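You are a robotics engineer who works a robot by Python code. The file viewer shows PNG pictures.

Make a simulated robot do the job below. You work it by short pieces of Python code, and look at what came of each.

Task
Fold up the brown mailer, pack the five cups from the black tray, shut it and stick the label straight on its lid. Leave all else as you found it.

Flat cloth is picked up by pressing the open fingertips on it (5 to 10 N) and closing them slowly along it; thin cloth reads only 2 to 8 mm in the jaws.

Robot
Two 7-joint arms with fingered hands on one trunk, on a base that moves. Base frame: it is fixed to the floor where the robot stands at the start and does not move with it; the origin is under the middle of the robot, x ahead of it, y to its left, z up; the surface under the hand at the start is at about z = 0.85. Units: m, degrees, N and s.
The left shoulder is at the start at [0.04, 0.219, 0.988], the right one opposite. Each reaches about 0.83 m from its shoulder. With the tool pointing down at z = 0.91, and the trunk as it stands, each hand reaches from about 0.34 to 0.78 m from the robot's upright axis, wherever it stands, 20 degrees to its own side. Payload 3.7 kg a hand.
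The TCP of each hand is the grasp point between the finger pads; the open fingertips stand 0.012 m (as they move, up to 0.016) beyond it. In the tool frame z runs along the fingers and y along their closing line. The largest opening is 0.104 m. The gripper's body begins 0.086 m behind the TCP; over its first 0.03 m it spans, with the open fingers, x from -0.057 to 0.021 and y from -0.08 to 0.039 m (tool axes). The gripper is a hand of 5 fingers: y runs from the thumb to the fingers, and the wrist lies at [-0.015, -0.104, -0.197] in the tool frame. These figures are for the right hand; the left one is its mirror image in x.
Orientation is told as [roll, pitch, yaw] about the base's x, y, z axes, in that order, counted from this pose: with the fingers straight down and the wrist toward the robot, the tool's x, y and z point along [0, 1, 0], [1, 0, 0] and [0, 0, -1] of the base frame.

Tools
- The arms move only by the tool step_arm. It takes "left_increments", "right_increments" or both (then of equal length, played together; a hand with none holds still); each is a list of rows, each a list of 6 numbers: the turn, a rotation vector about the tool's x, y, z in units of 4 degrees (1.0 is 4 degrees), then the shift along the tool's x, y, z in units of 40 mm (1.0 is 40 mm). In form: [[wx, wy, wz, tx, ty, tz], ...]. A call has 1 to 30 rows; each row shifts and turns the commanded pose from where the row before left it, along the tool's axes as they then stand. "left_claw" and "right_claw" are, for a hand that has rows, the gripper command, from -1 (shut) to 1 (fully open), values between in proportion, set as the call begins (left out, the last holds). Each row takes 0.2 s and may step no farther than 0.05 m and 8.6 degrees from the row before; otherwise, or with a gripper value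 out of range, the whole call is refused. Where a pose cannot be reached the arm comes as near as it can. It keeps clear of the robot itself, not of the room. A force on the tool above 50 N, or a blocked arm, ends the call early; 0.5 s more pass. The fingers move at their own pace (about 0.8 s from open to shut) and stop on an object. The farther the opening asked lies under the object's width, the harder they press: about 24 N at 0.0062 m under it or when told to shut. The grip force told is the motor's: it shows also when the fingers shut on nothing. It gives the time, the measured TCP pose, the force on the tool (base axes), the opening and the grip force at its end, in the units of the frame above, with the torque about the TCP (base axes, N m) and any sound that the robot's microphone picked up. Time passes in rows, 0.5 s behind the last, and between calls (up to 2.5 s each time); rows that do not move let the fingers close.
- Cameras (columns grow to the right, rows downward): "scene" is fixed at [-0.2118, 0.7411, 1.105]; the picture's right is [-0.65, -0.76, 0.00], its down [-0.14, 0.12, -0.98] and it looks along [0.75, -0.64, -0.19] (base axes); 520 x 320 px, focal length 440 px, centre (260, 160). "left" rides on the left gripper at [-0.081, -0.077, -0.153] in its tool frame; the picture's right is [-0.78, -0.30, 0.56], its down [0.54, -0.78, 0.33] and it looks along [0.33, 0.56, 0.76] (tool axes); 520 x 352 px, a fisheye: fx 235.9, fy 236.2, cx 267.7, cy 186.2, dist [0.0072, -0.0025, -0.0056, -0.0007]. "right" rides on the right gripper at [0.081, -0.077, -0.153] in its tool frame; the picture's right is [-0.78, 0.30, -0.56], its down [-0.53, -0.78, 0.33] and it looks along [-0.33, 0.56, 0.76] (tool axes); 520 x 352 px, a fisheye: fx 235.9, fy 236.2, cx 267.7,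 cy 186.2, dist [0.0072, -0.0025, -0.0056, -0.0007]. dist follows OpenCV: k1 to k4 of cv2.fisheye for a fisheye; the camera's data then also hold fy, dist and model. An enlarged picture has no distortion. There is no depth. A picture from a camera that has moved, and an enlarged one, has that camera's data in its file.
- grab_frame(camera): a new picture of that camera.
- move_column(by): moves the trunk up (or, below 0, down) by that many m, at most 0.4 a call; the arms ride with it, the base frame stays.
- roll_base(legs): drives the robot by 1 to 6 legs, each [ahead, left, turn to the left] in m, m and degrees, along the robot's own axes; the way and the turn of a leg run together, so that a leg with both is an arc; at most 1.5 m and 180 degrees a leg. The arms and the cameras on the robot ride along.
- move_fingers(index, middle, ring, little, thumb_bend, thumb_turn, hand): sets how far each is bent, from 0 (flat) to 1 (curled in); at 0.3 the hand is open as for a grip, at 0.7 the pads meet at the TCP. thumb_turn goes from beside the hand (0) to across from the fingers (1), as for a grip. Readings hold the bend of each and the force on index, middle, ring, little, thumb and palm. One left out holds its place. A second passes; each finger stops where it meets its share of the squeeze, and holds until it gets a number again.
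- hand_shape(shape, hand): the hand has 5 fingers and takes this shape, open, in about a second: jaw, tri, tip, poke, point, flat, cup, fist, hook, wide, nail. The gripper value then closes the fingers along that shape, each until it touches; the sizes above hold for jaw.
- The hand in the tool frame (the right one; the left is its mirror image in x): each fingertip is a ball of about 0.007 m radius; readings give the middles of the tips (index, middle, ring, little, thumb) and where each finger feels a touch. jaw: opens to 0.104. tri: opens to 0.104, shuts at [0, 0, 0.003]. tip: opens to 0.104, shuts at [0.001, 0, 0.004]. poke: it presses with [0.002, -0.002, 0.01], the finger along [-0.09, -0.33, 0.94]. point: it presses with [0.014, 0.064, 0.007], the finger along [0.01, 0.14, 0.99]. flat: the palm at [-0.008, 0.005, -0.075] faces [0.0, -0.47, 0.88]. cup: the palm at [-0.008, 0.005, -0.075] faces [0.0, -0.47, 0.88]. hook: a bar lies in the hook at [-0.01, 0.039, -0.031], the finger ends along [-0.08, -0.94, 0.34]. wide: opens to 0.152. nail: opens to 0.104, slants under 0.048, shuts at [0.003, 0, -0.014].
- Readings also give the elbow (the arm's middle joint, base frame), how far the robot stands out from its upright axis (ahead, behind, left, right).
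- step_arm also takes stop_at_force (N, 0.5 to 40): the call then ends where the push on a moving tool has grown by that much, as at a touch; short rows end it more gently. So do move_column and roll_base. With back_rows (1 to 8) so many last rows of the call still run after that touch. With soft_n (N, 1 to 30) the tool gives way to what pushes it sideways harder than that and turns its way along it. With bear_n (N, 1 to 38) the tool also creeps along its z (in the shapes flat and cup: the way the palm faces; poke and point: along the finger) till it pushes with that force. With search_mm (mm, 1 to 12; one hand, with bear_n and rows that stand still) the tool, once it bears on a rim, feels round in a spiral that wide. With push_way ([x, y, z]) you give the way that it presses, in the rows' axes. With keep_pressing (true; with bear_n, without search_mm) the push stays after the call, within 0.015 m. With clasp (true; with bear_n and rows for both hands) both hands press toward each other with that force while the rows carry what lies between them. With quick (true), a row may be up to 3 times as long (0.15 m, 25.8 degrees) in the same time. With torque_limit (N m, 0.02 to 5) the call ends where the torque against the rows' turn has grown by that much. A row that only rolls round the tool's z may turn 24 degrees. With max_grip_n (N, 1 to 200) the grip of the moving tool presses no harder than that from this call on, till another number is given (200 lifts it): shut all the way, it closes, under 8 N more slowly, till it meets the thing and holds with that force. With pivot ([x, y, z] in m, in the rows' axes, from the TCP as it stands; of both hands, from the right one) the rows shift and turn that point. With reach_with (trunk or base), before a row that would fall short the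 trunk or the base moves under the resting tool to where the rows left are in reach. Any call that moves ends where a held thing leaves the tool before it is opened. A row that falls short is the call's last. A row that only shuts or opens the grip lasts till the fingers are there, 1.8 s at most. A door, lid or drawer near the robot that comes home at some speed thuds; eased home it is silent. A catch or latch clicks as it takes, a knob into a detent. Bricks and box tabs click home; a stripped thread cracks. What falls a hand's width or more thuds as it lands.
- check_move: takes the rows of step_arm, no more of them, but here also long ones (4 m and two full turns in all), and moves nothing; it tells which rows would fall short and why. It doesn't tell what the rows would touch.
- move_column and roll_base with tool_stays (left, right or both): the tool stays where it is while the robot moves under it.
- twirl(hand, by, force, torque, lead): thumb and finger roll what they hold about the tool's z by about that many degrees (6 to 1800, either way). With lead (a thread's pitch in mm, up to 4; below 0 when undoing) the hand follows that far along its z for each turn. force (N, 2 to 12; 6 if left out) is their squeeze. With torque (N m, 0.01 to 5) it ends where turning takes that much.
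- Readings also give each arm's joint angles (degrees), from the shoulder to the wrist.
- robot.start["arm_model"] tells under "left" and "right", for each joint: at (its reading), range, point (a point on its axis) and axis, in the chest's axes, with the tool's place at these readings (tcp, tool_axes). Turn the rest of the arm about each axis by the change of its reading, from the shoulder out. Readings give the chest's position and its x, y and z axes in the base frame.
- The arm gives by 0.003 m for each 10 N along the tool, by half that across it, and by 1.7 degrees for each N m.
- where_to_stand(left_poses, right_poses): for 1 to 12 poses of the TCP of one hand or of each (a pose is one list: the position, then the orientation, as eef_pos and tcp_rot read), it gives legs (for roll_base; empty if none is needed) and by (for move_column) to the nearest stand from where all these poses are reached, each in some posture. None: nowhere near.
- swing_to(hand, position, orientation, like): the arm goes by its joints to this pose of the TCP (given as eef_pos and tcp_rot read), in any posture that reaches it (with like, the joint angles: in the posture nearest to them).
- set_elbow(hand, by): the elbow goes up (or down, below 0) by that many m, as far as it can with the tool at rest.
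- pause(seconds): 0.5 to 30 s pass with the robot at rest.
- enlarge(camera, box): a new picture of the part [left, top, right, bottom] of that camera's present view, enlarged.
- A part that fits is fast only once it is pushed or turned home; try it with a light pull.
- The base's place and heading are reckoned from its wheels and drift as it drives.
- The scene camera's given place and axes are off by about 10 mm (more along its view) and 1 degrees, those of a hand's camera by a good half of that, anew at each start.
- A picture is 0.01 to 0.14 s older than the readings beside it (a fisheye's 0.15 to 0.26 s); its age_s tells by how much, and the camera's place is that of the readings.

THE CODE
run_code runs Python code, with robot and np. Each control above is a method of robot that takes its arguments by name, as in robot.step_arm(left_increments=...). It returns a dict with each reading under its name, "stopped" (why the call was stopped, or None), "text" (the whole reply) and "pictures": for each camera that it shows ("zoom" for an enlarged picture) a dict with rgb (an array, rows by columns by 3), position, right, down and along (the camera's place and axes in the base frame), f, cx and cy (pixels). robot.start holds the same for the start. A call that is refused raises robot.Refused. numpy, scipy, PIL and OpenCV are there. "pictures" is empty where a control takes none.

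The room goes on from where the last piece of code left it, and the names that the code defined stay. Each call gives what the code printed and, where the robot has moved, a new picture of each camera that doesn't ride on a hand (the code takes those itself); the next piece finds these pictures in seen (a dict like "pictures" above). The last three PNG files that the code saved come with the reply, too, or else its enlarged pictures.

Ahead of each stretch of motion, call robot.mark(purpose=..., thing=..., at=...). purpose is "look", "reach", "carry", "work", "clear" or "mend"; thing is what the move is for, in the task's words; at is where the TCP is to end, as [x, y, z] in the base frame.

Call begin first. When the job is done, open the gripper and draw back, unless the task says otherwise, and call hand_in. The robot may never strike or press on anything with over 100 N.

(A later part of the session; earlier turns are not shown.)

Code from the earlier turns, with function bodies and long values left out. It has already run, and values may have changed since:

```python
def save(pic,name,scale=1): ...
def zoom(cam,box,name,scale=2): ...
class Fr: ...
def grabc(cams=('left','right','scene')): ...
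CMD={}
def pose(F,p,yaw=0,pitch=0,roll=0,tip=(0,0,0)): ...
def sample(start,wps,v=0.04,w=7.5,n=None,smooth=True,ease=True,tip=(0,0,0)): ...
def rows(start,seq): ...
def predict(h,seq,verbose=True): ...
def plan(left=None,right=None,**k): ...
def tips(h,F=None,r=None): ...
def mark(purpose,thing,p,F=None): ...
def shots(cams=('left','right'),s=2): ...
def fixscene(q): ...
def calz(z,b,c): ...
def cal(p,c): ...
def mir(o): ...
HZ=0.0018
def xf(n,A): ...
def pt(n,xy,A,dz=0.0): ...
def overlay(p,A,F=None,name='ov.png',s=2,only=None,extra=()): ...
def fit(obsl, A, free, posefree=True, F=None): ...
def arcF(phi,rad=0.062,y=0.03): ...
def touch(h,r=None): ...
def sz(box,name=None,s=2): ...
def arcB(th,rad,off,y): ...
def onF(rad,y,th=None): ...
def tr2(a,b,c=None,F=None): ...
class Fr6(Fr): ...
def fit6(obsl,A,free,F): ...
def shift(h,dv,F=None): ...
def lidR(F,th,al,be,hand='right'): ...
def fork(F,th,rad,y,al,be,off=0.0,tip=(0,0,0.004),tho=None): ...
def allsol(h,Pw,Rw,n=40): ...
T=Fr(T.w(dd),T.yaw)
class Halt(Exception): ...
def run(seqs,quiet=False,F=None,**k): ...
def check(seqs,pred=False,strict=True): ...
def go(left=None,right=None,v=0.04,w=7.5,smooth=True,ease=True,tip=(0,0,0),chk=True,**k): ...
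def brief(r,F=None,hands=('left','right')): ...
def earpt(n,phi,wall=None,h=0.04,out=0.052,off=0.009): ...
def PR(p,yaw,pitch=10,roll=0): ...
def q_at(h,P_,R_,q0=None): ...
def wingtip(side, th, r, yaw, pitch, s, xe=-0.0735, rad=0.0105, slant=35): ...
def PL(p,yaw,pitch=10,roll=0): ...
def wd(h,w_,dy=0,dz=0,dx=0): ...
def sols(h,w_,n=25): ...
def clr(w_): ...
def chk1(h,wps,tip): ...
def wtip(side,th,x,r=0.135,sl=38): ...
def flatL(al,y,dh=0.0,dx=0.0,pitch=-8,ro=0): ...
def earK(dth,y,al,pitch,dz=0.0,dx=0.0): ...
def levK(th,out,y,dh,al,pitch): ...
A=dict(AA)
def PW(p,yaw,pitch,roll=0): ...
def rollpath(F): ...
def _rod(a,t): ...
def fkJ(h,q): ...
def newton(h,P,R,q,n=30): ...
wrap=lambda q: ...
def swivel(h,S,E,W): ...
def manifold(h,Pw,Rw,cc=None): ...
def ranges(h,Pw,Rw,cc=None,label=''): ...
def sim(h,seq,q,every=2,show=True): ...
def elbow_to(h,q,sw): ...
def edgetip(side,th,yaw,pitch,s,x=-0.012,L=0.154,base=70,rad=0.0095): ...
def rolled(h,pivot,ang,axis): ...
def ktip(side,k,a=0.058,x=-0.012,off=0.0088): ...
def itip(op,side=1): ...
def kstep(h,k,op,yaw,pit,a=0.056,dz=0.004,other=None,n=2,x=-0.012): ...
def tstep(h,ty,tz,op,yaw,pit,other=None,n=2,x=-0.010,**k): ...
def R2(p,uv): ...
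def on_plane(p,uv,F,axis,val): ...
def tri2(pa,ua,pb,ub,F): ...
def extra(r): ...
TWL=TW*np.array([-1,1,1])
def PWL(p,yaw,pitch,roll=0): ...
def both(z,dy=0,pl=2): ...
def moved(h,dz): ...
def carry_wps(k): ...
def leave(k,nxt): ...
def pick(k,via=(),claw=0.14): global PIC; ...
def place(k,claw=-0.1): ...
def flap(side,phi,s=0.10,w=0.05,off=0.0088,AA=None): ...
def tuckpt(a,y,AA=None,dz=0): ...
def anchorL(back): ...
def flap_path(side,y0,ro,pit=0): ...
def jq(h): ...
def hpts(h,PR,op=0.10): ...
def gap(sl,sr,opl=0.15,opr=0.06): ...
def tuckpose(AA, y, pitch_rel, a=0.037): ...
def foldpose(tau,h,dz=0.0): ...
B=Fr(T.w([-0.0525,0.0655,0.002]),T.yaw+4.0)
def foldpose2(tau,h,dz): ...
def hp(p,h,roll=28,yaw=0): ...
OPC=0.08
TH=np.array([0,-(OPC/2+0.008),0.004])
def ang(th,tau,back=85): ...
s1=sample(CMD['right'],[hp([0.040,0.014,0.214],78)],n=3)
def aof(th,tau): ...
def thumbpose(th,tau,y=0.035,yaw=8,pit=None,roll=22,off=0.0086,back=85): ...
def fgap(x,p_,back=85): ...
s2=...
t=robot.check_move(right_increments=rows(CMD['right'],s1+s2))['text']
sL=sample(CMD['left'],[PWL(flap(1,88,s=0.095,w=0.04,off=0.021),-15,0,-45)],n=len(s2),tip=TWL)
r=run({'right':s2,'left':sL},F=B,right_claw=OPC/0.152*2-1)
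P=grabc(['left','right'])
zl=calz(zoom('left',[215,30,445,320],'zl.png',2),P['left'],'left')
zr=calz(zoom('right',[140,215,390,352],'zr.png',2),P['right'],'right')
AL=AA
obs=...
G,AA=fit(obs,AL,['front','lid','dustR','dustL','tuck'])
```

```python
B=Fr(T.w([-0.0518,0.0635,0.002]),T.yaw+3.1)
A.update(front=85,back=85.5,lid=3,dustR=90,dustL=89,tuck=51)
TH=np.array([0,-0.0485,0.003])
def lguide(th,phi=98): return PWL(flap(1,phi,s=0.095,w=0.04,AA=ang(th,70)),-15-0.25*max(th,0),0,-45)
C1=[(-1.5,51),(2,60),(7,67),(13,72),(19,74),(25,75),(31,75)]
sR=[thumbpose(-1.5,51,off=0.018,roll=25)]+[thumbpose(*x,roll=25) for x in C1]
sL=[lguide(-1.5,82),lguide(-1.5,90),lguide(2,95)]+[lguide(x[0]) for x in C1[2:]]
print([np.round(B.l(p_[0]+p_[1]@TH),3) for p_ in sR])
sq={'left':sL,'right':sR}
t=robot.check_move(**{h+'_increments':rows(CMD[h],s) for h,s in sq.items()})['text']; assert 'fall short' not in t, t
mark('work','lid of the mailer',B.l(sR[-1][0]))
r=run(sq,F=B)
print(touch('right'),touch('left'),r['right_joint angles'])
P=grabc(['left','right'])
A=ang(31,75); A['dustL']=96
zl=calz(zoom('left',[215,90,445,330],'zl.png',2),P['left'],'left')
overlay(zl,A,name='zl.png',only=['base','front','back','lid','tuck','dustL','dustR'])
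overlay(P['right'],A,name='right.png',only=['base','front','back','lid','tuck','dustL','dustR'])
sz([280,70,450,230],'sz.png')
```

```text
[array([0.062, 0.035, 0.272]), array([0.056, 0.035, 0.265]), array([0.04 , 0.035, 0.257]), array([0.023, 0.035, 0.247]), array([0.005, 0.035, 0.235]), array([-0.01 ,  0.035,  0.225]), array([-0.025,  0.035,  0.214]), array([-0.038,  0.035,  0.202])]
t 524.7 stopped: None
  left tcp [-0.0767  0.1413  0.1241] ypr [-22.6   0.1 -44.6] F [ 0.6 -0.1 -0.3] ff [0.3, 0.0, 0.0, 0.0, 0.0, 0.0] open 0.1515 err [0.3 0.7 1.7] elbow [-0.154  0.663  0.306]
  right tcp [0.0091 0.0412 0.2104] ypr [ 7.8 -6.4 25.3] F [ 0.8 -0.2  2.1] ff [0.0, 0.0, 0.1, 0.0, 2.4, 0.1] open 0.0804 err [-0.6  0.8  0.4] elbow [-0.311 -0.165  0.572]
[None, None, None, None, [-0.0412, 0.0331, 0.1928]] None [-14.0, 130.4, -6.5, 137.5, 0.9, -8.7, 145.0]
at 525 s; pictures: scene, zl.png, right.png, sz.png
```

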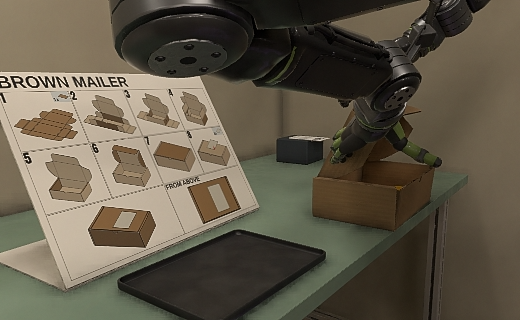

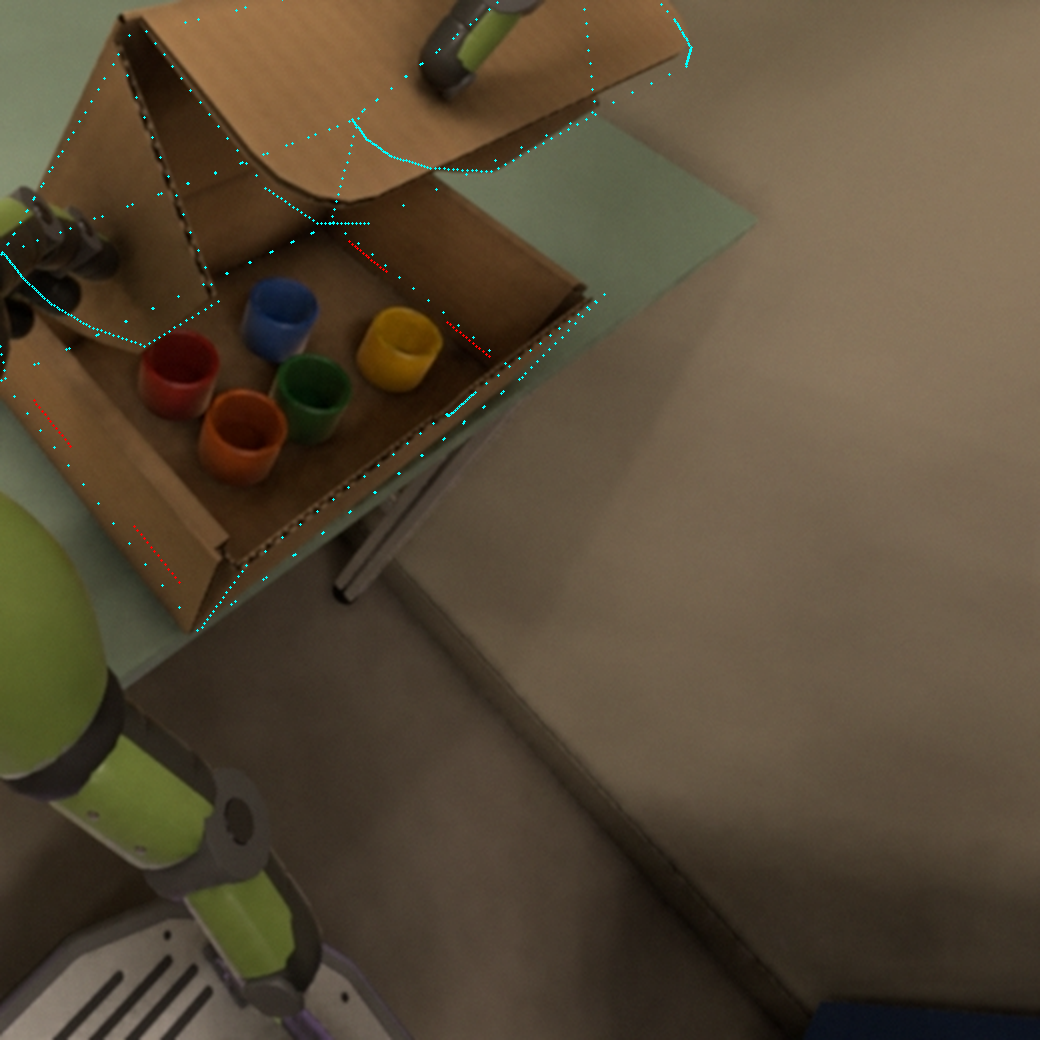

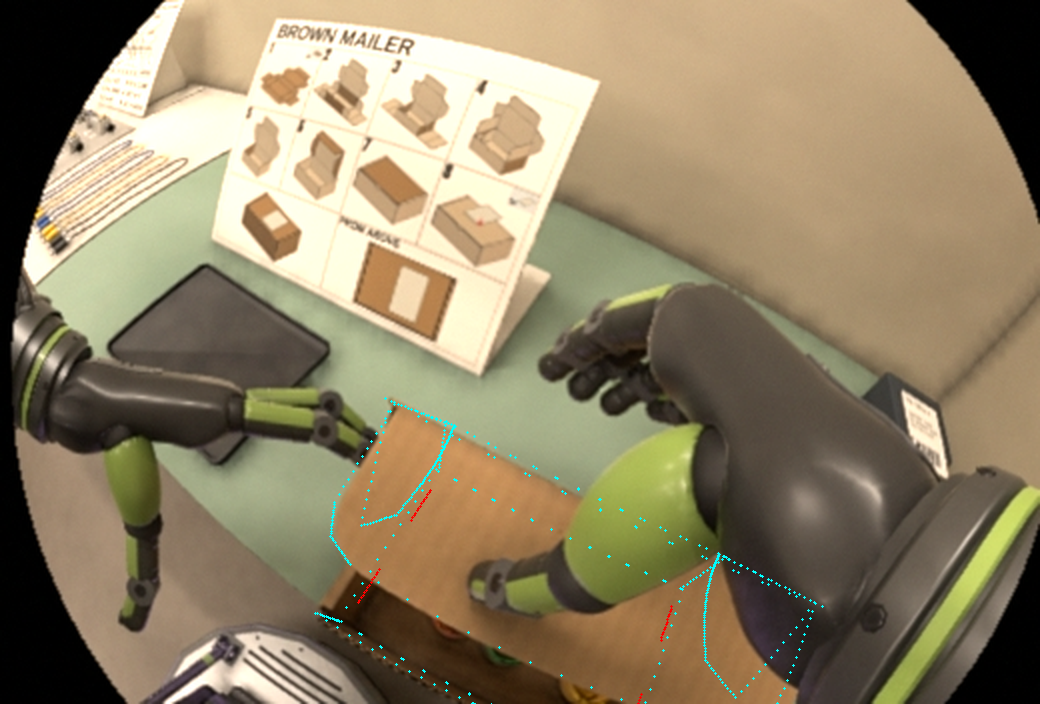

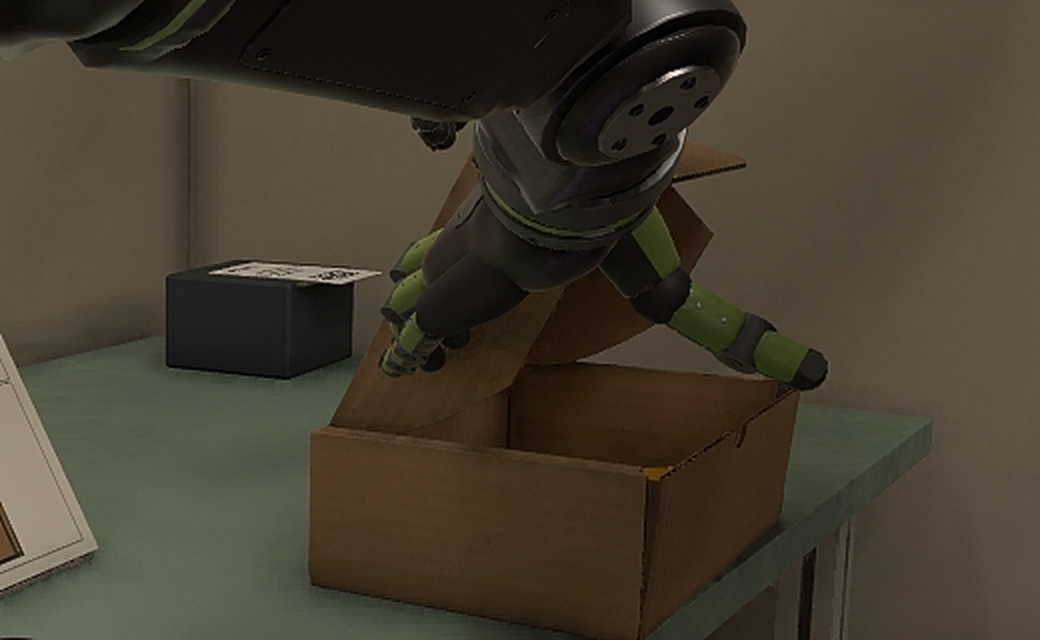

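```python
sz([350,140,400,180],'sz.png')
# backstop search for the left hand
def handcaps(PR,side='left'):
    m=-1 if side=='left' else 1
    caps=[]
    for x,tz,ty in [(0.0054,-0.0128,0.0809),(-0.011,-0.011,0.082),(-0.029,-0.017,0.081),(-0.045,-0.036,0.072)]:
        kn=[x+0.004*(x>0),0.027,-0.088]; mid=[x,0.067,-0.056]
        caps+=[([x,ty,tz],mid,0.008),(mid,kn,0.009)]
    caps+=[([0,-0.085,-0.012],[0,-0.05,-0.06],0.009),([0,-0.05,-0.06],[0,-0.03,-0.10],0.018),([0.008,0.02,-0.09],[0.003,-0.04,-0.125],0.017),([-0.043,0.02,-0.09],[-0.035,-0.04,-0.125],0.017),([-0.015,-0.05,-0.13],[-0.015,-0.104,-0.197],0.04),([0.081,-0.077,-0.153],[0.081,-0.077,-0.154],0.03)]
    out=[]
    for a,b,r_ in caps:
        W=np.linspace(np.array(a)*[m,1,1],np.array(b)*[m,1,1],8)@PR[1].T+PR[0]; out.append((B.l(W),r_))
    return out
def boxdist(W):
    lo=np.array([-0.085,-0.123,0]); hi=np.array([0.086,0.123,0.10]); 
    return np.linalg.norm(np.maximum(np.maximum(lo-W,W-hi),0),axis=1)
for yw,ro,y in [(-45,-45,0.07),(-60,-45,0.05),(-60,-35,0.05),(-70,-35,0.04),(-75,-25,0.035),(-80,-30,0.03)]:
  for pit in (0,15):
    PR=PWL([0.0905,y,0.058],yw,pit,ro)
    c=handcaps(PR); 
    print(yw,pit,ro,y,'box gap',np.round([boxdist(W).min()-r_ for W,r_ in c],3),'zmin %.3f'%min(W[:,2].min()-r_ for W,r_ in c),'wrist T',np.round(T.l(PR[0]+PR[1]@np.array([0.015,-0.104,-0.197])),3))
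```

```text
-45 0 -45 0.07 box gap [-0.003  0.     0.005  0.011  0.016  0.022  0.027  0.032  0.057  0.048  0.014  0.041  0.072  0.113] zmin 0.029 wrist T [-0.006  0.369  0.176]
-45 15 -45 0.07 box gap [-0.003  0.01   0.002  0.016  0.012  0.024  0.024  0.032  0.052  0.043  0.017  0.039  0.069  0.128] zmin 0.029 wrist T [0.021 0.345 0.22 ]
-60 0 -45 0.05 box gap [-0.004  0.014  0.006  0.025  0.02   0.036  0.037  0.046  0.05   0.039  0.008  0.039  0.056  0.11 ] zmin 0.029 wrist T [0.056 0.352 0.176]
-60 15 -45 0.05 box gap [-0.004  0.019  0.004  0.028  0.017  0.037  0.035  0.045  0.044  0.035  0.023  0.04   0.057  0.124] zmin 0.029 wrist T [0.076 0.322 0.22 ]
-60 0 -35 0.05 box gap [-0.004  0.008  0.008  0.019  0.023  0.031  0.039  0.043  0.047  0.036  0.008  0.035  0.053  0.107] zmin 0.034 wrist T [0.037 0.34  0.199]
-60 15 -35 0.05 box gap [-0.004  0.014  0.006  0.025  0.021  0.037  0.038  0.047  0.042  0.033  0.024  0.037  0.058  0.125] zmin 0.034 wrist T [0.061 0.305 0.242]
-70 0 -35 0.04 box gap [-0.003  0.014  0.009  0.027  0.025  0.041  0.045  0.053  0.042  0.029  0.016  0.046  0.049  0.107] zmin 0.034 wrist T [0.076 0.326 0.199]
-70 15 -35 0.04 box gap [-0.003  0.017  0.008  0.029  0.024  0.042  0.044  0.054  0.037  0.028  0.03   0.05   0.058  0.124] zmin 0.034 wrist T [0.093 0.287 0.242]
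-75 0 -25 0.035 box gap [-0.003  0.009  0.01   0.024  0.028  0.04   0.048  0.054  0.036  0.023  0.017  0.046  0.047  0.102] zmin 0.039 wrist T [0.071 0.309 0.218]
-75 15 -25 0.035 box gap [-0.003  0.012  0.01   0.026  0.028  0.041  0.048  0.055  0.034  0.025  0.031  0.053  0.061  0.123] zmin 0.040 wrist T [0.085 0.264 0.261]
-80 0 -30 0.03 box gap [-0.004  0.014  0.01   0.028  0.028  0.044  0.049  0.057  0.033  0.022  0.023  0.056  0.05   0.103] zmin 0.036 wrist T [0.102 0.303 0.209]
-80 15 -30 0.03 box gap [-0.004  0.016  0.009  0.03   0.027  0.045  0.049  0.058  0.032  0.023  0.035  0.06   0.063  0.124] zmin 0.037 wrist T [0.112 0.26  0.252]
at 525 s; pictures: sz.png
```

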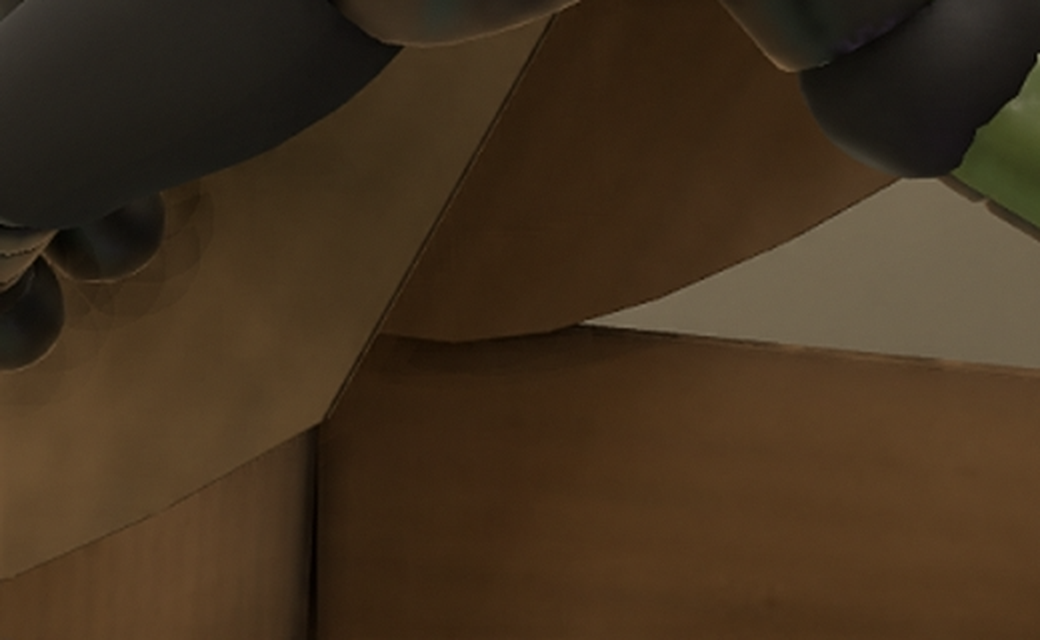

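```python
obs=[(zl,(594,298),'front',(-0.151,-0.1187),0),(zl,(231,568),'front',(-0.151,0.1187),0),(zl,(190,633),'base',(-0.0785,0.1228),-0.0016),(zl,(325,225),'base',(0.0757,-0.1126),0.0016),(zl,(121,17),'lid',(0.3025,0.111),0),(zl,(213,300),'dustL',(0.273,0.1755),0),(zl,(138,351),'dustL',(0.217,0.1755),0),(zl,(597,102),'dustR',(0.273,-0.1755),0),(zl,(372,199),'tuck',(0.3705,0.083),0)]
G,AA=fit(obs,A,['front','lid','dustR','dustL','tuck'])
print(B.l(G.o), 'theta',AA['lid']+AA['back']-90)
BS=PWL([0.0935,0.042,0.058],-60,0,-35)
wl=[PWL([0.012,0.140,0.128],-26,0,-45),PWL([0.075,0.155,0.10],-40,0,-42),PWL([0.106,0.11,0.072],-52,0,-38),PWL([0.100,0.058,0.06],-59,0,-35),BS]
sL=sample(CMD['left'],wl,v=0.025,w=6,tip=TWL)
def boardgap(W):
    Wt=T.l(B.w(W)); dx=(0.12+0.57*Wt[:,2]-Wt[:,0])/1.151; dy=np.maximum(0.21-Wt[:,1],0)
    return np.hypot(np.maximum(dx,0),dy)
for PR in sL:
    c=handcaps(PR); print(np.round(B.l(PR[0]+PR[1]@TWL),3),'box %.3f'%min(boxdist(W).min()-r_ for W,r_ in c),'board %.3f'%min(boardgap(W).min()-r_ for W,r_ in c),'z %.3f'%min(W[:,2].min()-r_ for W,r_ in c))
q=sim('left',sL,jq('left'),every=3)
print(robot.check_move(left_increments=rows(CMD['left'],sL))['text'][:200])
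```

```text
origin in T [-0.0513  0.0657  0.002 ] yaw in T 3.04 {'front': 86.1, 'lid': 35.1, 'dustR': 84.3, 'dustL': 95.4, 'tuck': 72.9} res [2.9 2.3 2.2 1.2 2.4 2.  2.3 1.5 0.4]
[0.0006 0.0022 0.    ] theta 30.083586352034388
[0.004 0.125 0.133] box 0.015 board 0.192 z 0.104
[0.014 0.142 0.127] box 0.023 board 0.179 z 0.097
[0.03  0.151 0.119] box 0.026 board 0.159 z 0.091
[0.049 0.155 0.112] box 0.026 board 0.136 z 0.083
[0.069 0.156 0.103] box 0.025 board 0.112 z 0.075
[0.086 0.148 0.092] box 0.017 board 0.088 z 0.065
[0.1   0.13  0.081] box 0.007 board 0.068 z 0.055
[0.106 0.107 0.071] box 0.012 board 0.053 z 0.045
[0.104 0.08  0.064] box 0.010 board 0.051 z 0.039
[0.098 0.053 0.059] box 0.004 board 0.061 z 0.035
[0.093 0.042 0.058] box -0.001 board 0.068 z 0.034
0 [  77.   31. -106.  129.   21.  -39.  118.] elb [-0.161  0.677  0.31 ] wr [-0.177  0.39   0.251] sw -91  
3 [  94.   32. -124.  114.   35.   -8.  105.] elb [-0.156  0.683  0.384] wr [-0.095  0.438  0.234] sw -112  
6 [ 101.   13. -141.   89.   35.   20.  109.] elb [-0.119  0.59   0.422] wr [0.001 0.424 0.212] sw -135  
9 [  98.   -5. -145.   69.   30.   32.  115.] elb [-0.107  0.495  0.403] wr [0.042 0.344 0.201] sw -143  
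10 [  97.   -6. -145.   68.   30.   32.  115.] elb [-0.107  0.487  0.401] wr [0.041 0.333 0.199] sw -143  
every row is in reach
left fingertips at the last pose, as now bent (base frame): [[0.375, 0.071, 0.913], [0.384, 0.08, 0.902], [0.395, 0.091, 0.896], [0.409, 0.115, 0.901], [0.262, 0.193, 0.911]]
at 525 s; pictures: scene
```

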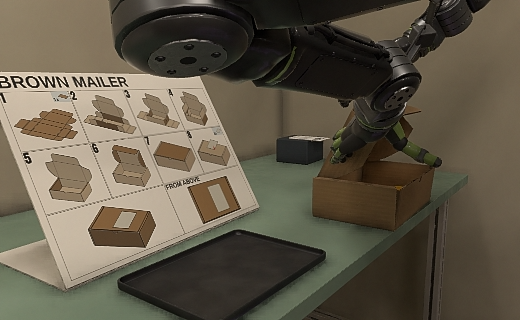

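```python
sR=[thumbpose(*x,roll=25) for x in [(34,75),(37,75),(40,75),(43,76)]]
sR=sR+[sR[-1]]*(len(sL)-len(sR))
sq={'left':sL,'right':sR}
t=robot.check_move(**{h+'_increments':rows(CMD[h],s) for h,s in sq.items()})['text']; assert 'fall short' not in t, t
mark('work','lid of the mailer, left finger behind the back wall',B.l(sR[-1][0]))
r=run(sq,F=B)
print(touch('right'),touch('left'),r['right_joint angles'],r['left_joint angles'])
P=grabc(['left','right'])
A=ang(43,76); A['dustL']=90
overlay(P['left'],A,name='left.png',only=['base','front','back','lid','tuck','dustL','dustR'])
overlay(P['right'],A,name='right.png',only=['base','front','back','lid','tuck','dustL','dustR'])
sz([280,90,450,230],'sz.png')
```

```text
t 527.4 stopped: None
  left tcp [0.0509 0.1118 0.0467] ypr [-60.    0.5 -34.8] F [ 0.5  0.5 -0.2] ff [0.0, 0.0, 0.0, 0.1, 0.0, 0.0] open 0.1515 err [0.4 1.2 2.3] elbow [-0.108  0.504  0.391]
  right tcp [-0.014   0.0409  0.1846] ypr [ 7.8 -8.1 25.4] F [-0.4  0.1  2.7] ff [0.0, 0.0, 0.0, 0.0, 2.6, 0.0] open 0.079 err [-1.3  0.6  1. ] elbow [-0.312 -0.19   0.54 ]
[None, None, None, None, [-0.0616, 0.0341, 0.1661]] None [-14.4, 124.1, -10.6, 142.3, -3.2, -15.5, 140.8] [96.1, -2.9, -139.5, 69.2, 17.8, 30.2, 123.7]
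at 527 s; pictures: scene, left.png, right.png, sz.png
```

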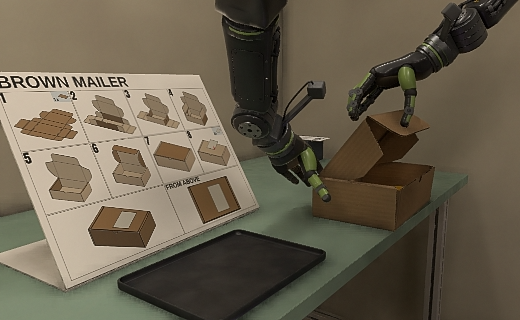

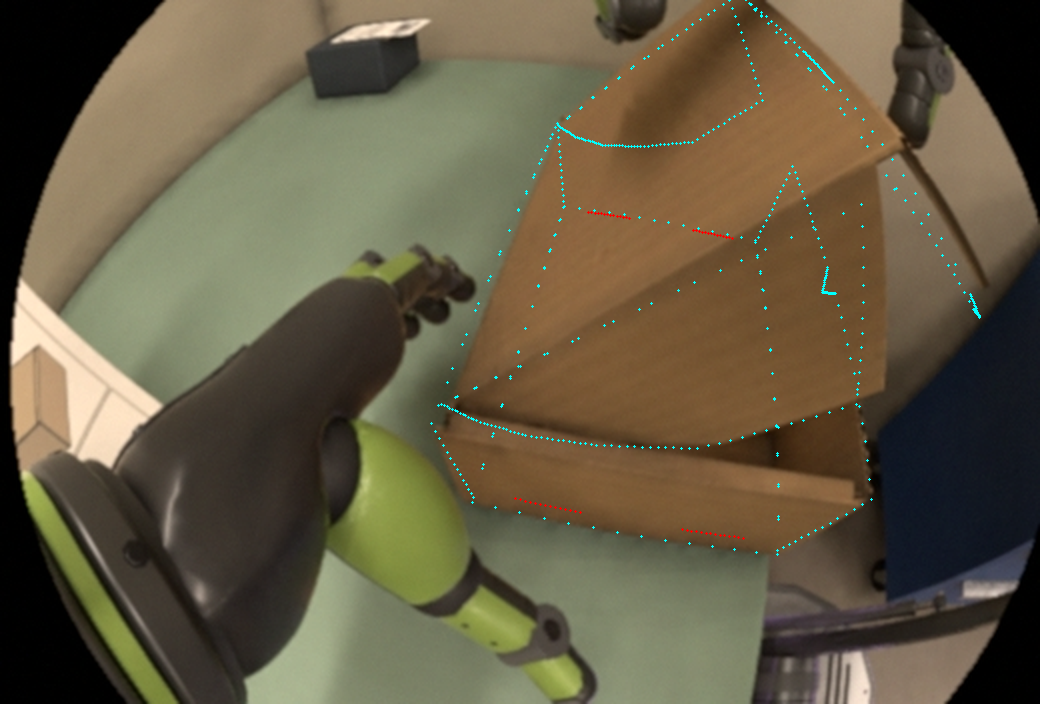

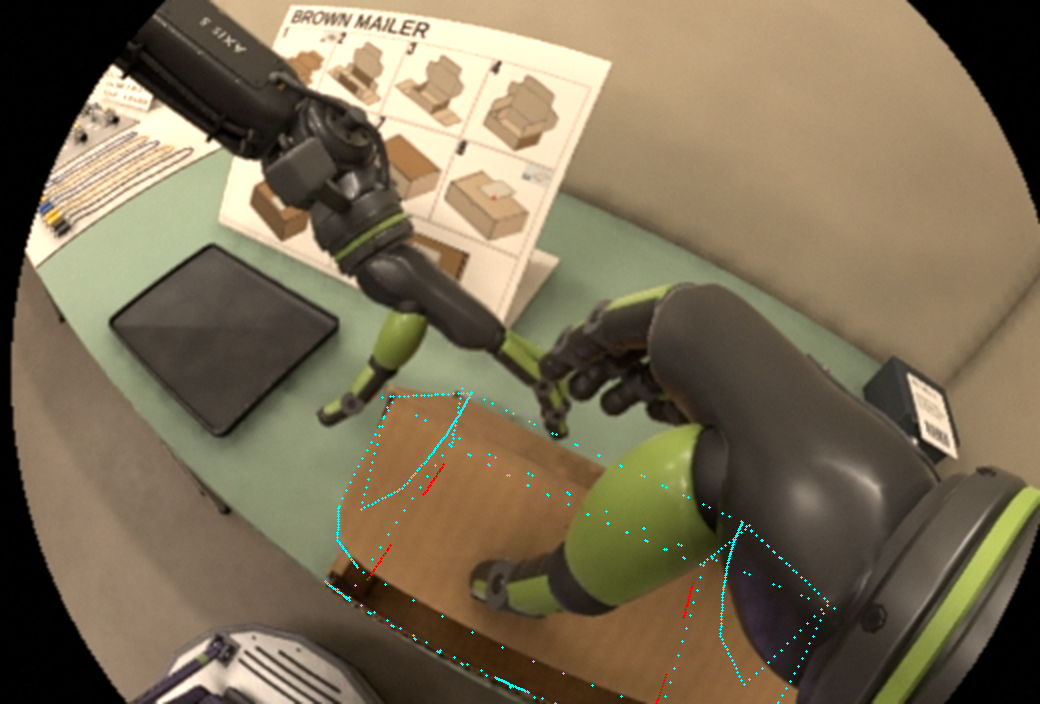

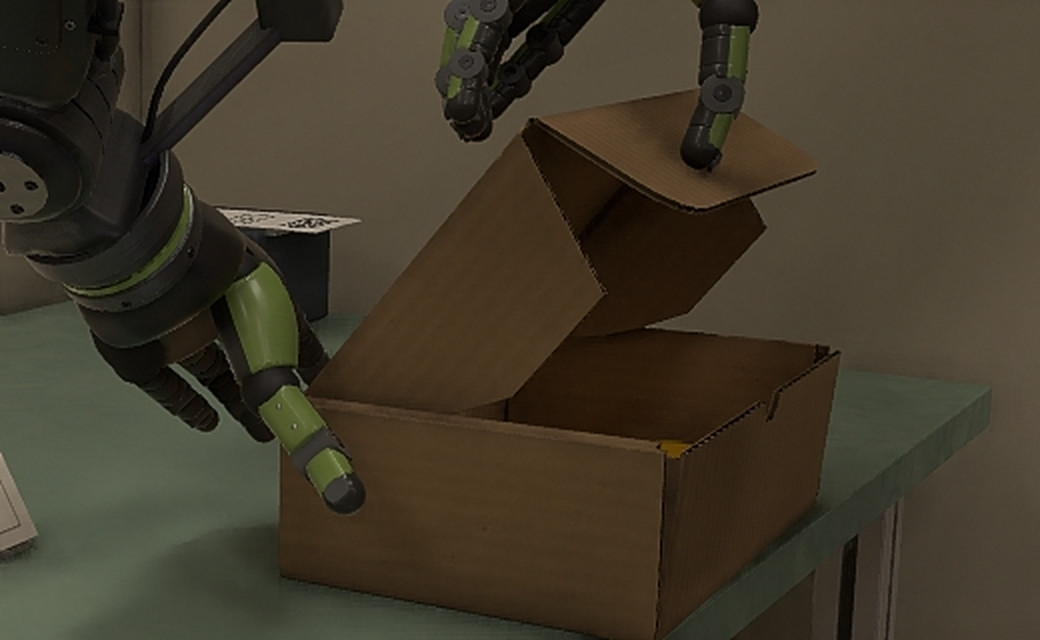

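```python
zl=calz(zoom('left',[210,0,510,290],'zl.png',2),P['left'],'left')
zs=calz(zoom('scene',[300,100,445,230],'zs.png',2),seen['scene'],'scene')
```

```text
at 527 s; pictures: zl.png, zs.png
```

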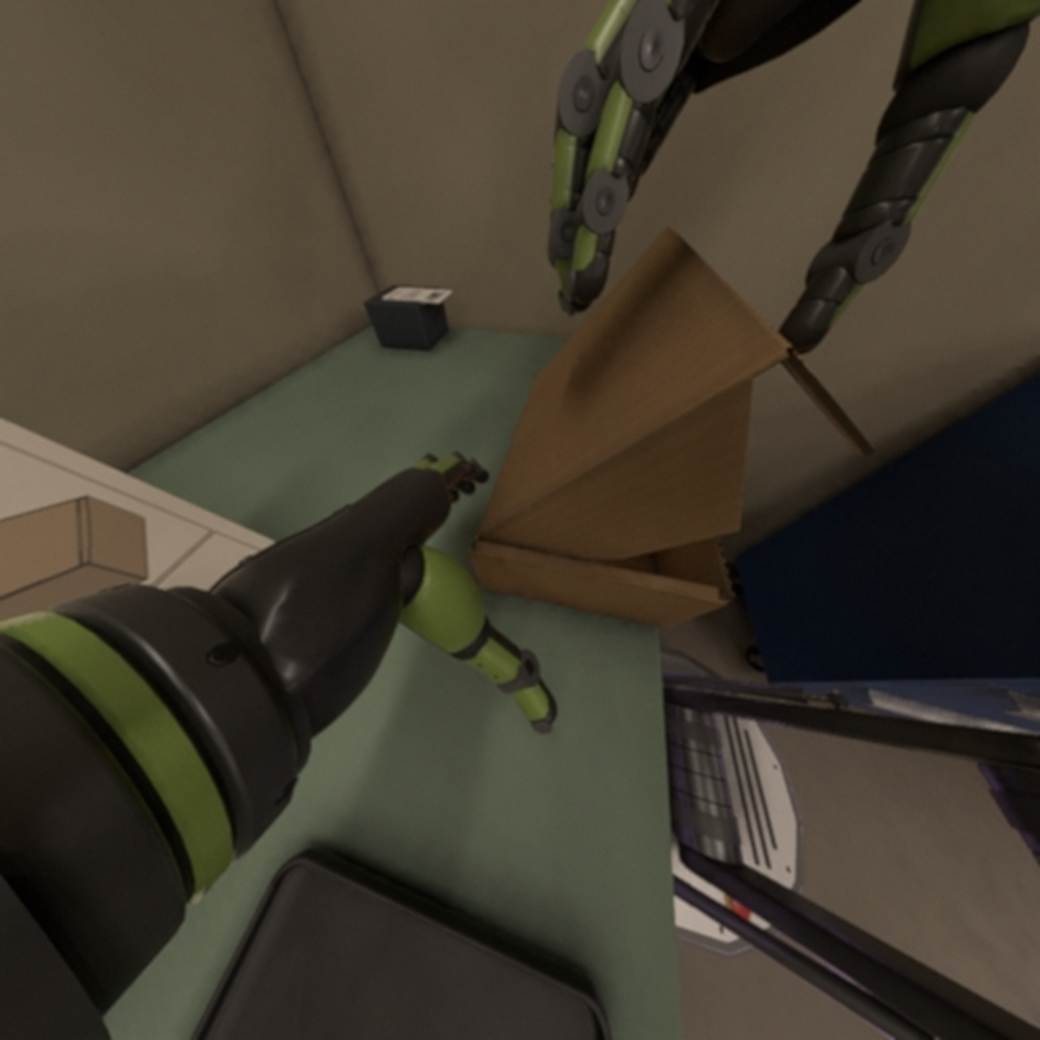

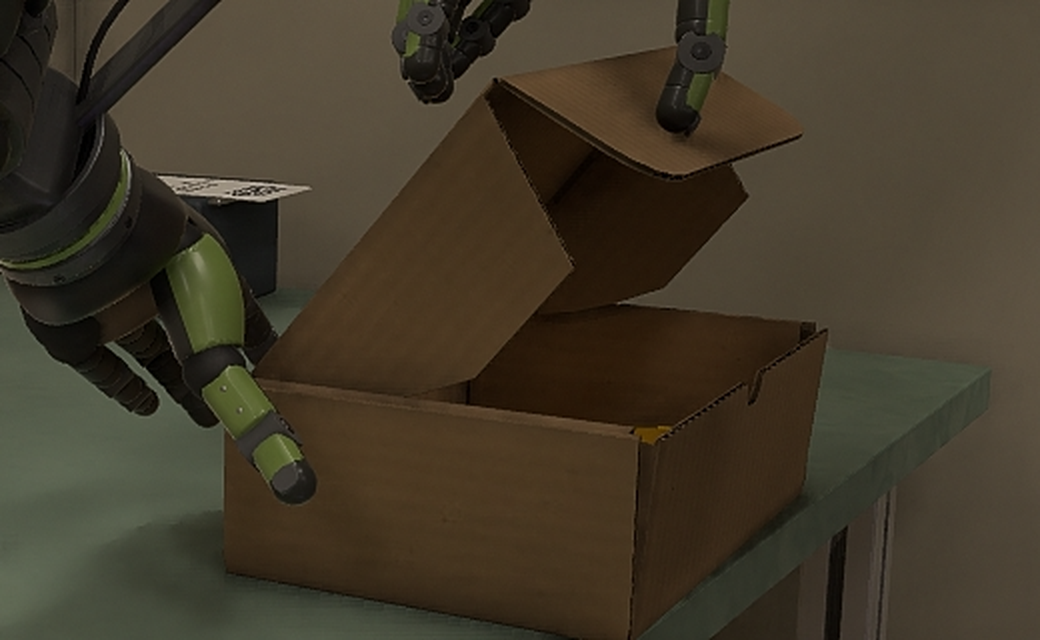

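```python
PLp=P['left']
obs=[(PLp,(905,144),'lid',(0.3025,0.111),0),(PLp,(885,388),'dustL',(0.273,0.1755),0),(PLp,(988,285),'tuck',(0.3705,0.083),0),(PLp,(558,126),'lid',(0.1505,-0.111),-0.0016),(PLp,(455,404),'lid',(0.1505,0.111),-0.0016),(PLp,(440,428),'outL',(0.0785,0.1955),-0.0016),(PLp,(779,553),'base',(-0.0785,0.1228),-0.0016),(PLp,(872,497),'front',(-0.151,0.1187),0),(PLp,(856,503),'outL',(-0.0785,0.1955),-0.0016),(PLp,(474,502),'base',(0.0785,0.1228),-0.0016)]
G,AA=fit(obs,A,['front','back','lid','tuck']); print(B.l(G.o),'theta',AA['lid']+AA['back']-90)
print('hinge',pt('lid',(0.1505,0),AA),'crease',tuckpt(0,0,AA),'thumb',tips('right',G)[4],'L idx',tips('left',G)[0])
obs=[(zs,(496,80),'lid',(0.3025,0.111),0),(zs,(573,268),'dustL',(0.273,0.1755),0),(zs,(472,379),'dustL',(0.217,0.1755),0),(zs,(748,195),'dustR',(0.273,-0.1755),0),(zs,(666,287),'dustR',(0.217,-0.1755),0),(zs,(828,330),'front',(-0.151,-0.1187),0),(zs,(655,441),'front',(-0.151,0.1187),0),(zs,(225,572),'base',(0.0785,0.1228),-0.0016),(zs,(636,441),'outL',(-0.0785,0.1955),-0.0016),(zs,(686,176),'tuck',(0.3705,0.083),0),(zs,(801,133),'tuck',(0.3705,-0.083),0),(zs,(254,374),'lid',(0.1505,0.111),0),(zs,(803,492),'base',(-0.0785,-0.1187),-0.0016)]
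G2,AA2=fit(obs,A,['front','back','lid','tuck','dustL','dustR']); print(B.l(G2.o),'theta',AA2['lid']+AA2['back']-90)
overlay(zs,AA2,F=G2,name='ov.png',only=['base','front','back','lid','tuck','dustL','dustR'])
```

```text
origin in T [-0.0508  0.0622  0.002 ] yaw in T 3.51 {'front': 84.2, 'back': 91.0, 'lid': 39.1, 'tuck': 77.6} res [3.8 1.6 6.  3.  0.5 1.7 1.1 1.  2.6 2.6]
[ 0.0009 -0.0014  0.    ] theta 40.110093343942964
hinge [0.0759 0.     0.0751] crease [-0.022   0.      0.1913] thumb [-0.0609  0.0379  0.1751] L idx [0.095  0.0419 0.0616]
origin in T [-0.0547  0.0672  0.002 ] yaw in T 3.23 {'front': 84.8, 'back': 92.1, 'lid': 36.2, 'tuck': 82.0, 'dustL': 83.9, 'dustR': 94.0} res [1.3 1.1 0.3 1.2 1.  1.8 1.6 1.2 2.1 0.3 1.8 2.8 0.7]
[-0.0027  0.0039  0.    ] theta 38.247400498843774
at 527 s; pictures: ov.png
```

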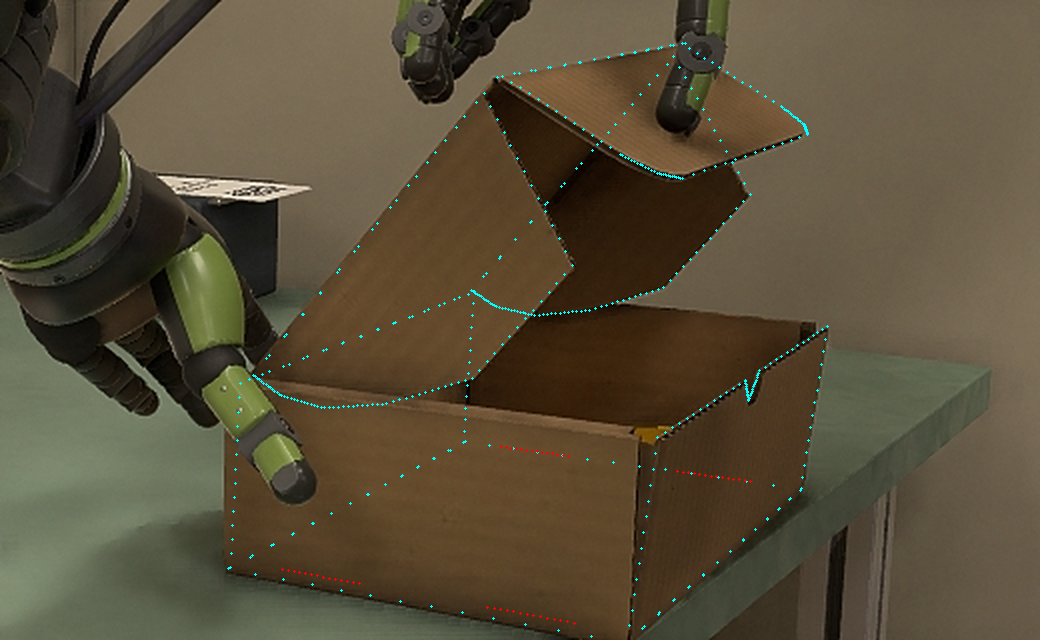

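```python
def tp2(th,tau,a,dx,dz=0,pit=-10,y=0.037,off=0.009):
    return pose(B,tuckpt(a,y,ang(th,tau,91),-off)+[dx,0,dz],8,pit,25,tip=TH)
print(B.l(CMD['right'][0]+CMD['right'][1]@TH), B.l(tp2(40,78,0.042,0.001,off=0.0105)[0]+tp2(40,78,0.042,0.001)[1]@TH))
C2=[(43,85,0.0415,0.004,-0.001,-8.5),(46,92,0.0405,0.008,-0.001,-9),(49.5,98,0.0395,0.012,-0.0015,-9.5),(53,103,0.0385,0.014,-0.002,-10),(56.5,107,0.0375,0.015,-0.002,-10.5),(60,109,0.0365,0.016,-0.002,-11)]
sR=[tp2(*x) for x in C2]
print([np.round(B.l(p_[0]+p_[1]@TH),3) for p_ in sR])
t=robot.check_move(right_increments=rows(CMD['right'],sR))['text']; assert 'fall short' not in t, t
mark('work','tuck flap into the mailer',B.l(sR[-1][0]))
r=run({'right':sR},F=B)
print(touch('right'),touch('left'),r['right_joint angles'])
P=grabc(['left','right'])
save(P['left'],'left.png',2); save(P['right'],'right.png',2)
zs=calz(zoom('scene',[300,110,445,230],'zs.png',2),seen['scene'],'scene')
```

```text
[-0.0599  0.035   0.1737] [-0.0628  0.037   0.1811]
[array([-0.062,  0.037,  0.167]), array([-0.059,  0.037,  0.156]), array([-0.056,  0.037,  0.144]), array([-0.055,  0.037,  0.133]), array([-0.055,  0.037,  0.124]), array([-0.056,  0.037,  0.115])]
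t 529.2 stopped: None
  left tcp [0.053  0.1114 0.0462] ypr [-59.6   0.4 -34.9] F [ 2.6 -1.  -0.6] ff [2.7, 0.0, 0.0, 0.1, 0.0, 0.1] open 0.1515 err [2.5 0.7 1.8] elbow [-0.108  0.505  0.392]
  right tcp [-0.0109  0.0441  0.1283] ypr [  7.9 -10.5  25.4] F [-4.3  0.3  2.5] ff [0.1, 0.0, 0.0, 0.0, 4.7, 0.1] open 0.0781 err [-2.2  1.8  1.4] elbow [-0.292 -0.214  0.467]
[None, None, None, None, [-0.0518, 0.0401, 0.1162]] [[0.0941, 0.0418, 0.0613], None, None, None, None] [-33.0, 113.0, -1.9, 139.5, -10.5, -23.3, 134.0]
at 529 s; pictures: scene, left.png, right.png, zs.png
```

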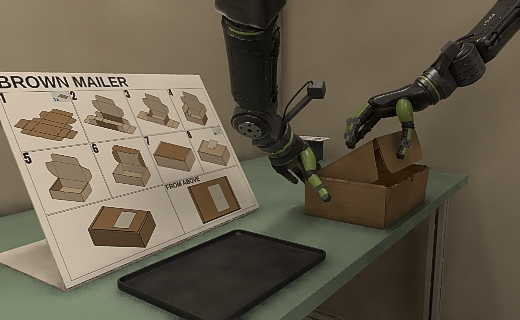

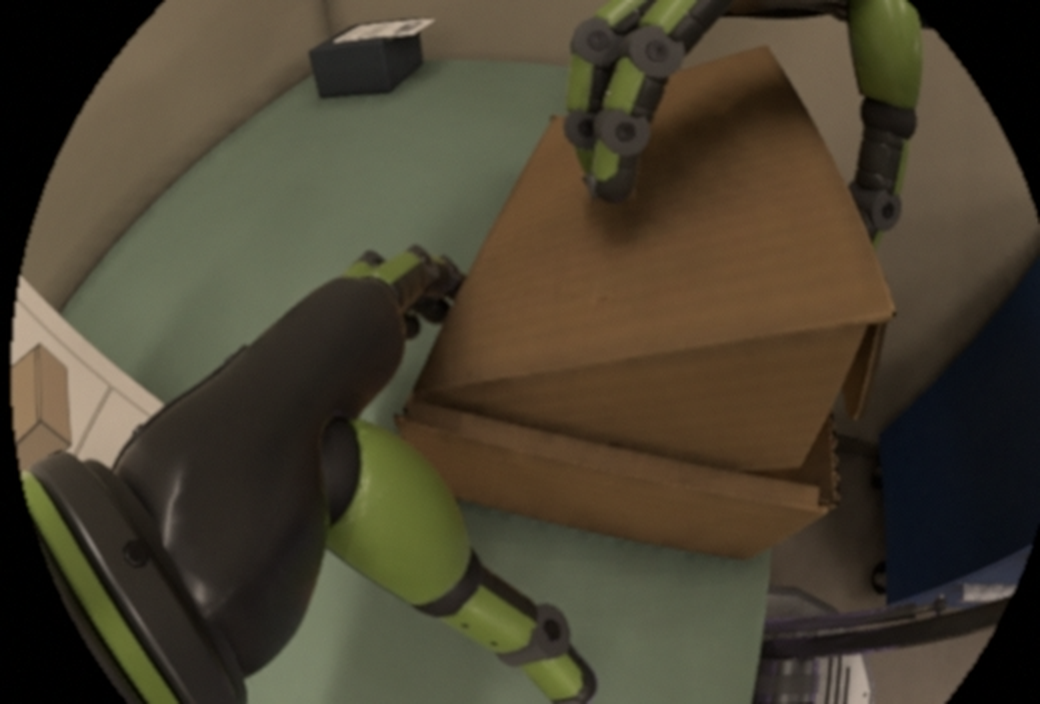

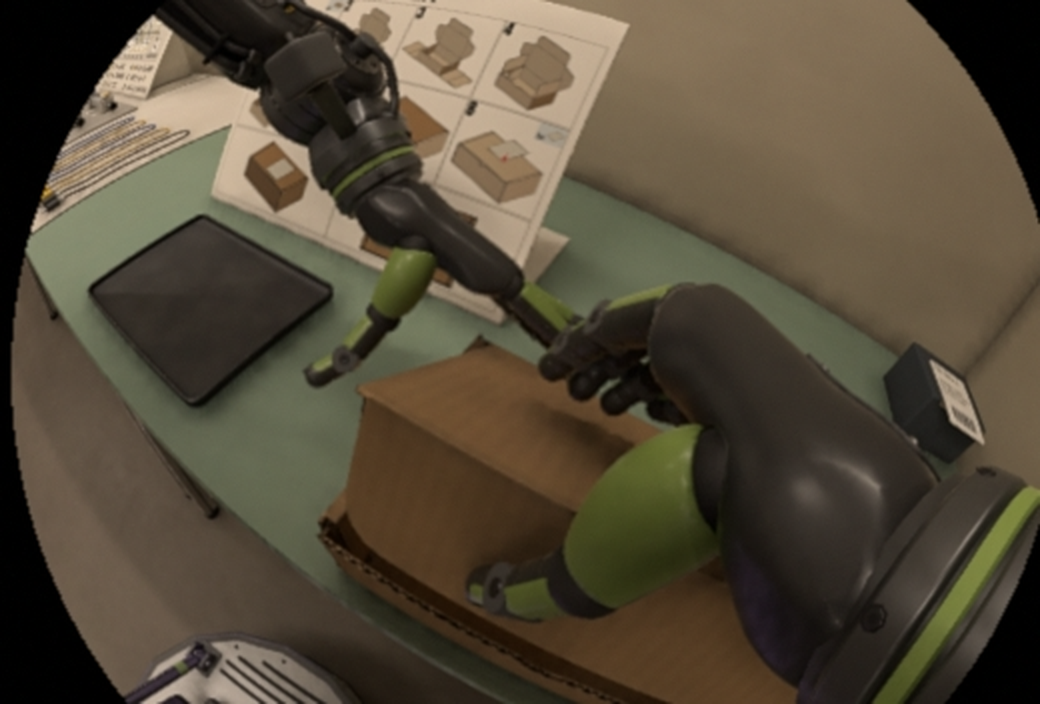

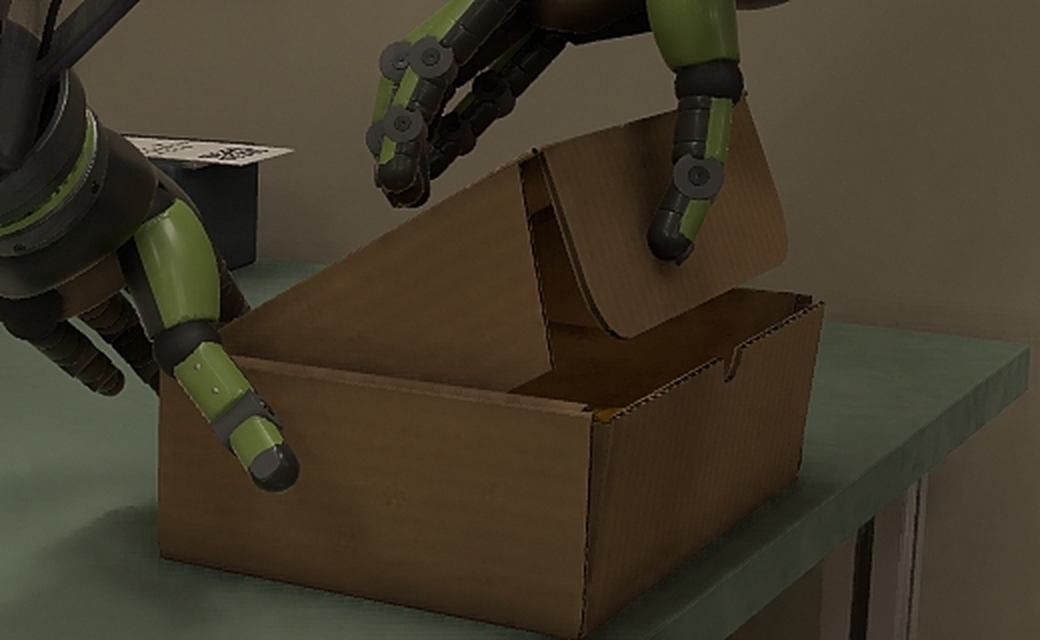

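```python
obs=[(zs,(537,151),'lid',(0.3025,0.111),0),(zs,(552,367),'dustL',(0.273,0.1755),0),(zs,(824,302),'front',(-0.151,-0.1187),0),(zs,(608,419),'front',(-0.151,0.1187),0),(zs,(160,556),'base',(0.0785,0.1228),-0.0016),(zs,(590,412),'outL',(-0.0785,0.1955),-0.0016),(zs,(630,336),'tuck',(0.3705,0.083),0),(zs,(783,264),'tuck',(0.3705,-0.083),0),(zs,(746,92),'lid',(0.3025,-0.111),0),(zs,(798,477),'base',(-0.0785,-0.1187),-0.0016)]
G2,AA2=fit(obs,dict(ang(58,105,88),dustL=90),['front','back','lid','tuck']); print(B.l(G2.o),'theta',AA2['lid']+AA2['back']-90,'tip',tuckpt(0.068,0,AA2),'wall',pt('front',(-0.151,0),AA2))
PLp=P['left']
obs=[(PLp,(893,314),'lid',(0.3025,0.111),0),(PLp,(768,46),'lid',(0.3025,-0.111),0),(PLp,(802,468),'dustL',(0.273,0.1755),0),(PLp,(856,418),'tuck',(0.3705,0.083),0),(PLp,(554,120),'lid',(0.1505,-0.111),-0.0016),(PLp,(411,398),'lid',(0.1505,0.111),-0.0016),(PLp,(398,425),'outL',(0.0785,0.1955),-0.0016),(PLp,(747,557),'base',(-0.0785,0.1228),-0.0016),(PLp,(836,504),'front',(-0.151,0.1187),0),(PLp,(820,508),'outL',(-0.0785,0.1955),-0.0016)]
G,AA=fit(obs,AA2,['front','back','lid','tuck']); print(B.l(G.o),'theta',AA['lid']+AA['back']-90,'tip',tuckpt(0.068,0,AA),'wall',pt('front',(-0.151,0),AA))
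tr=tips('right',G); print(tr)
Rl,tl=xf('lid',AA); loc=(tr[:4]-tl)@Rl; print('gap',-(loc[:,2]-HZ)-0.0086,'s',loc[:,0]-0.1505)
Rl,tl=xf('tuck',AA); loc=(tr[4]-tl)@Rl; print('thumb off',-(loc[2]-HZ),'a',loc[0]-0.3025)
overlay(PLp,AA,F=G,name='ov.png',only=['base','front','back','lid','tuck','dustL'])
```

```text
origin in T [-0.0409  0.0679  0.002 ] yaw in T 1.50 {'front': 85.0, 'back': 90.3, 'lid': 57.3, 'tuck': 100.6} res [1.1 0.3 1.7 1.7 1.1 0.1 0.6 0.4 0.7 0.8]
[0.0111 0.0038 0.    ] theta 57.664482310252225 tip [-0.0769  0.      0.0933] wall [-0.0837  0.      0.0753]
origin in T [-0.0356  0.0674  0.002 ] yaw in T 1.74 {'front': 85.3, 'back': 92.1, 'lid': 56.3, 'tuck': 96.2} res [3.  2.7 0.6 8.2 2.6 1.2 2.7 3.  0.2 3. ]
[0.0164 0.003  0.    ] theta 58.384942252128354 tip [-0.0841  0.      0.0933] wall [-0.0833  0.      0.0753]
[[ 0.0168  0.0553  0.136 ]
 [ 0.0197  0.0407  0.1283]
 [ 0.0238  0.0228  0.1258]
 [ 0.0254  0.0043  0.1328]
 [-0.0746  0.0349  0.1177]]
gap [0.013  0.008  0.008  0.0148] s [0.081  0.0746 0.0698 0.0721]
thumb off 0.001910716712091558 a 0.04189457062309865
at 529 s; pictures: ov.png
```

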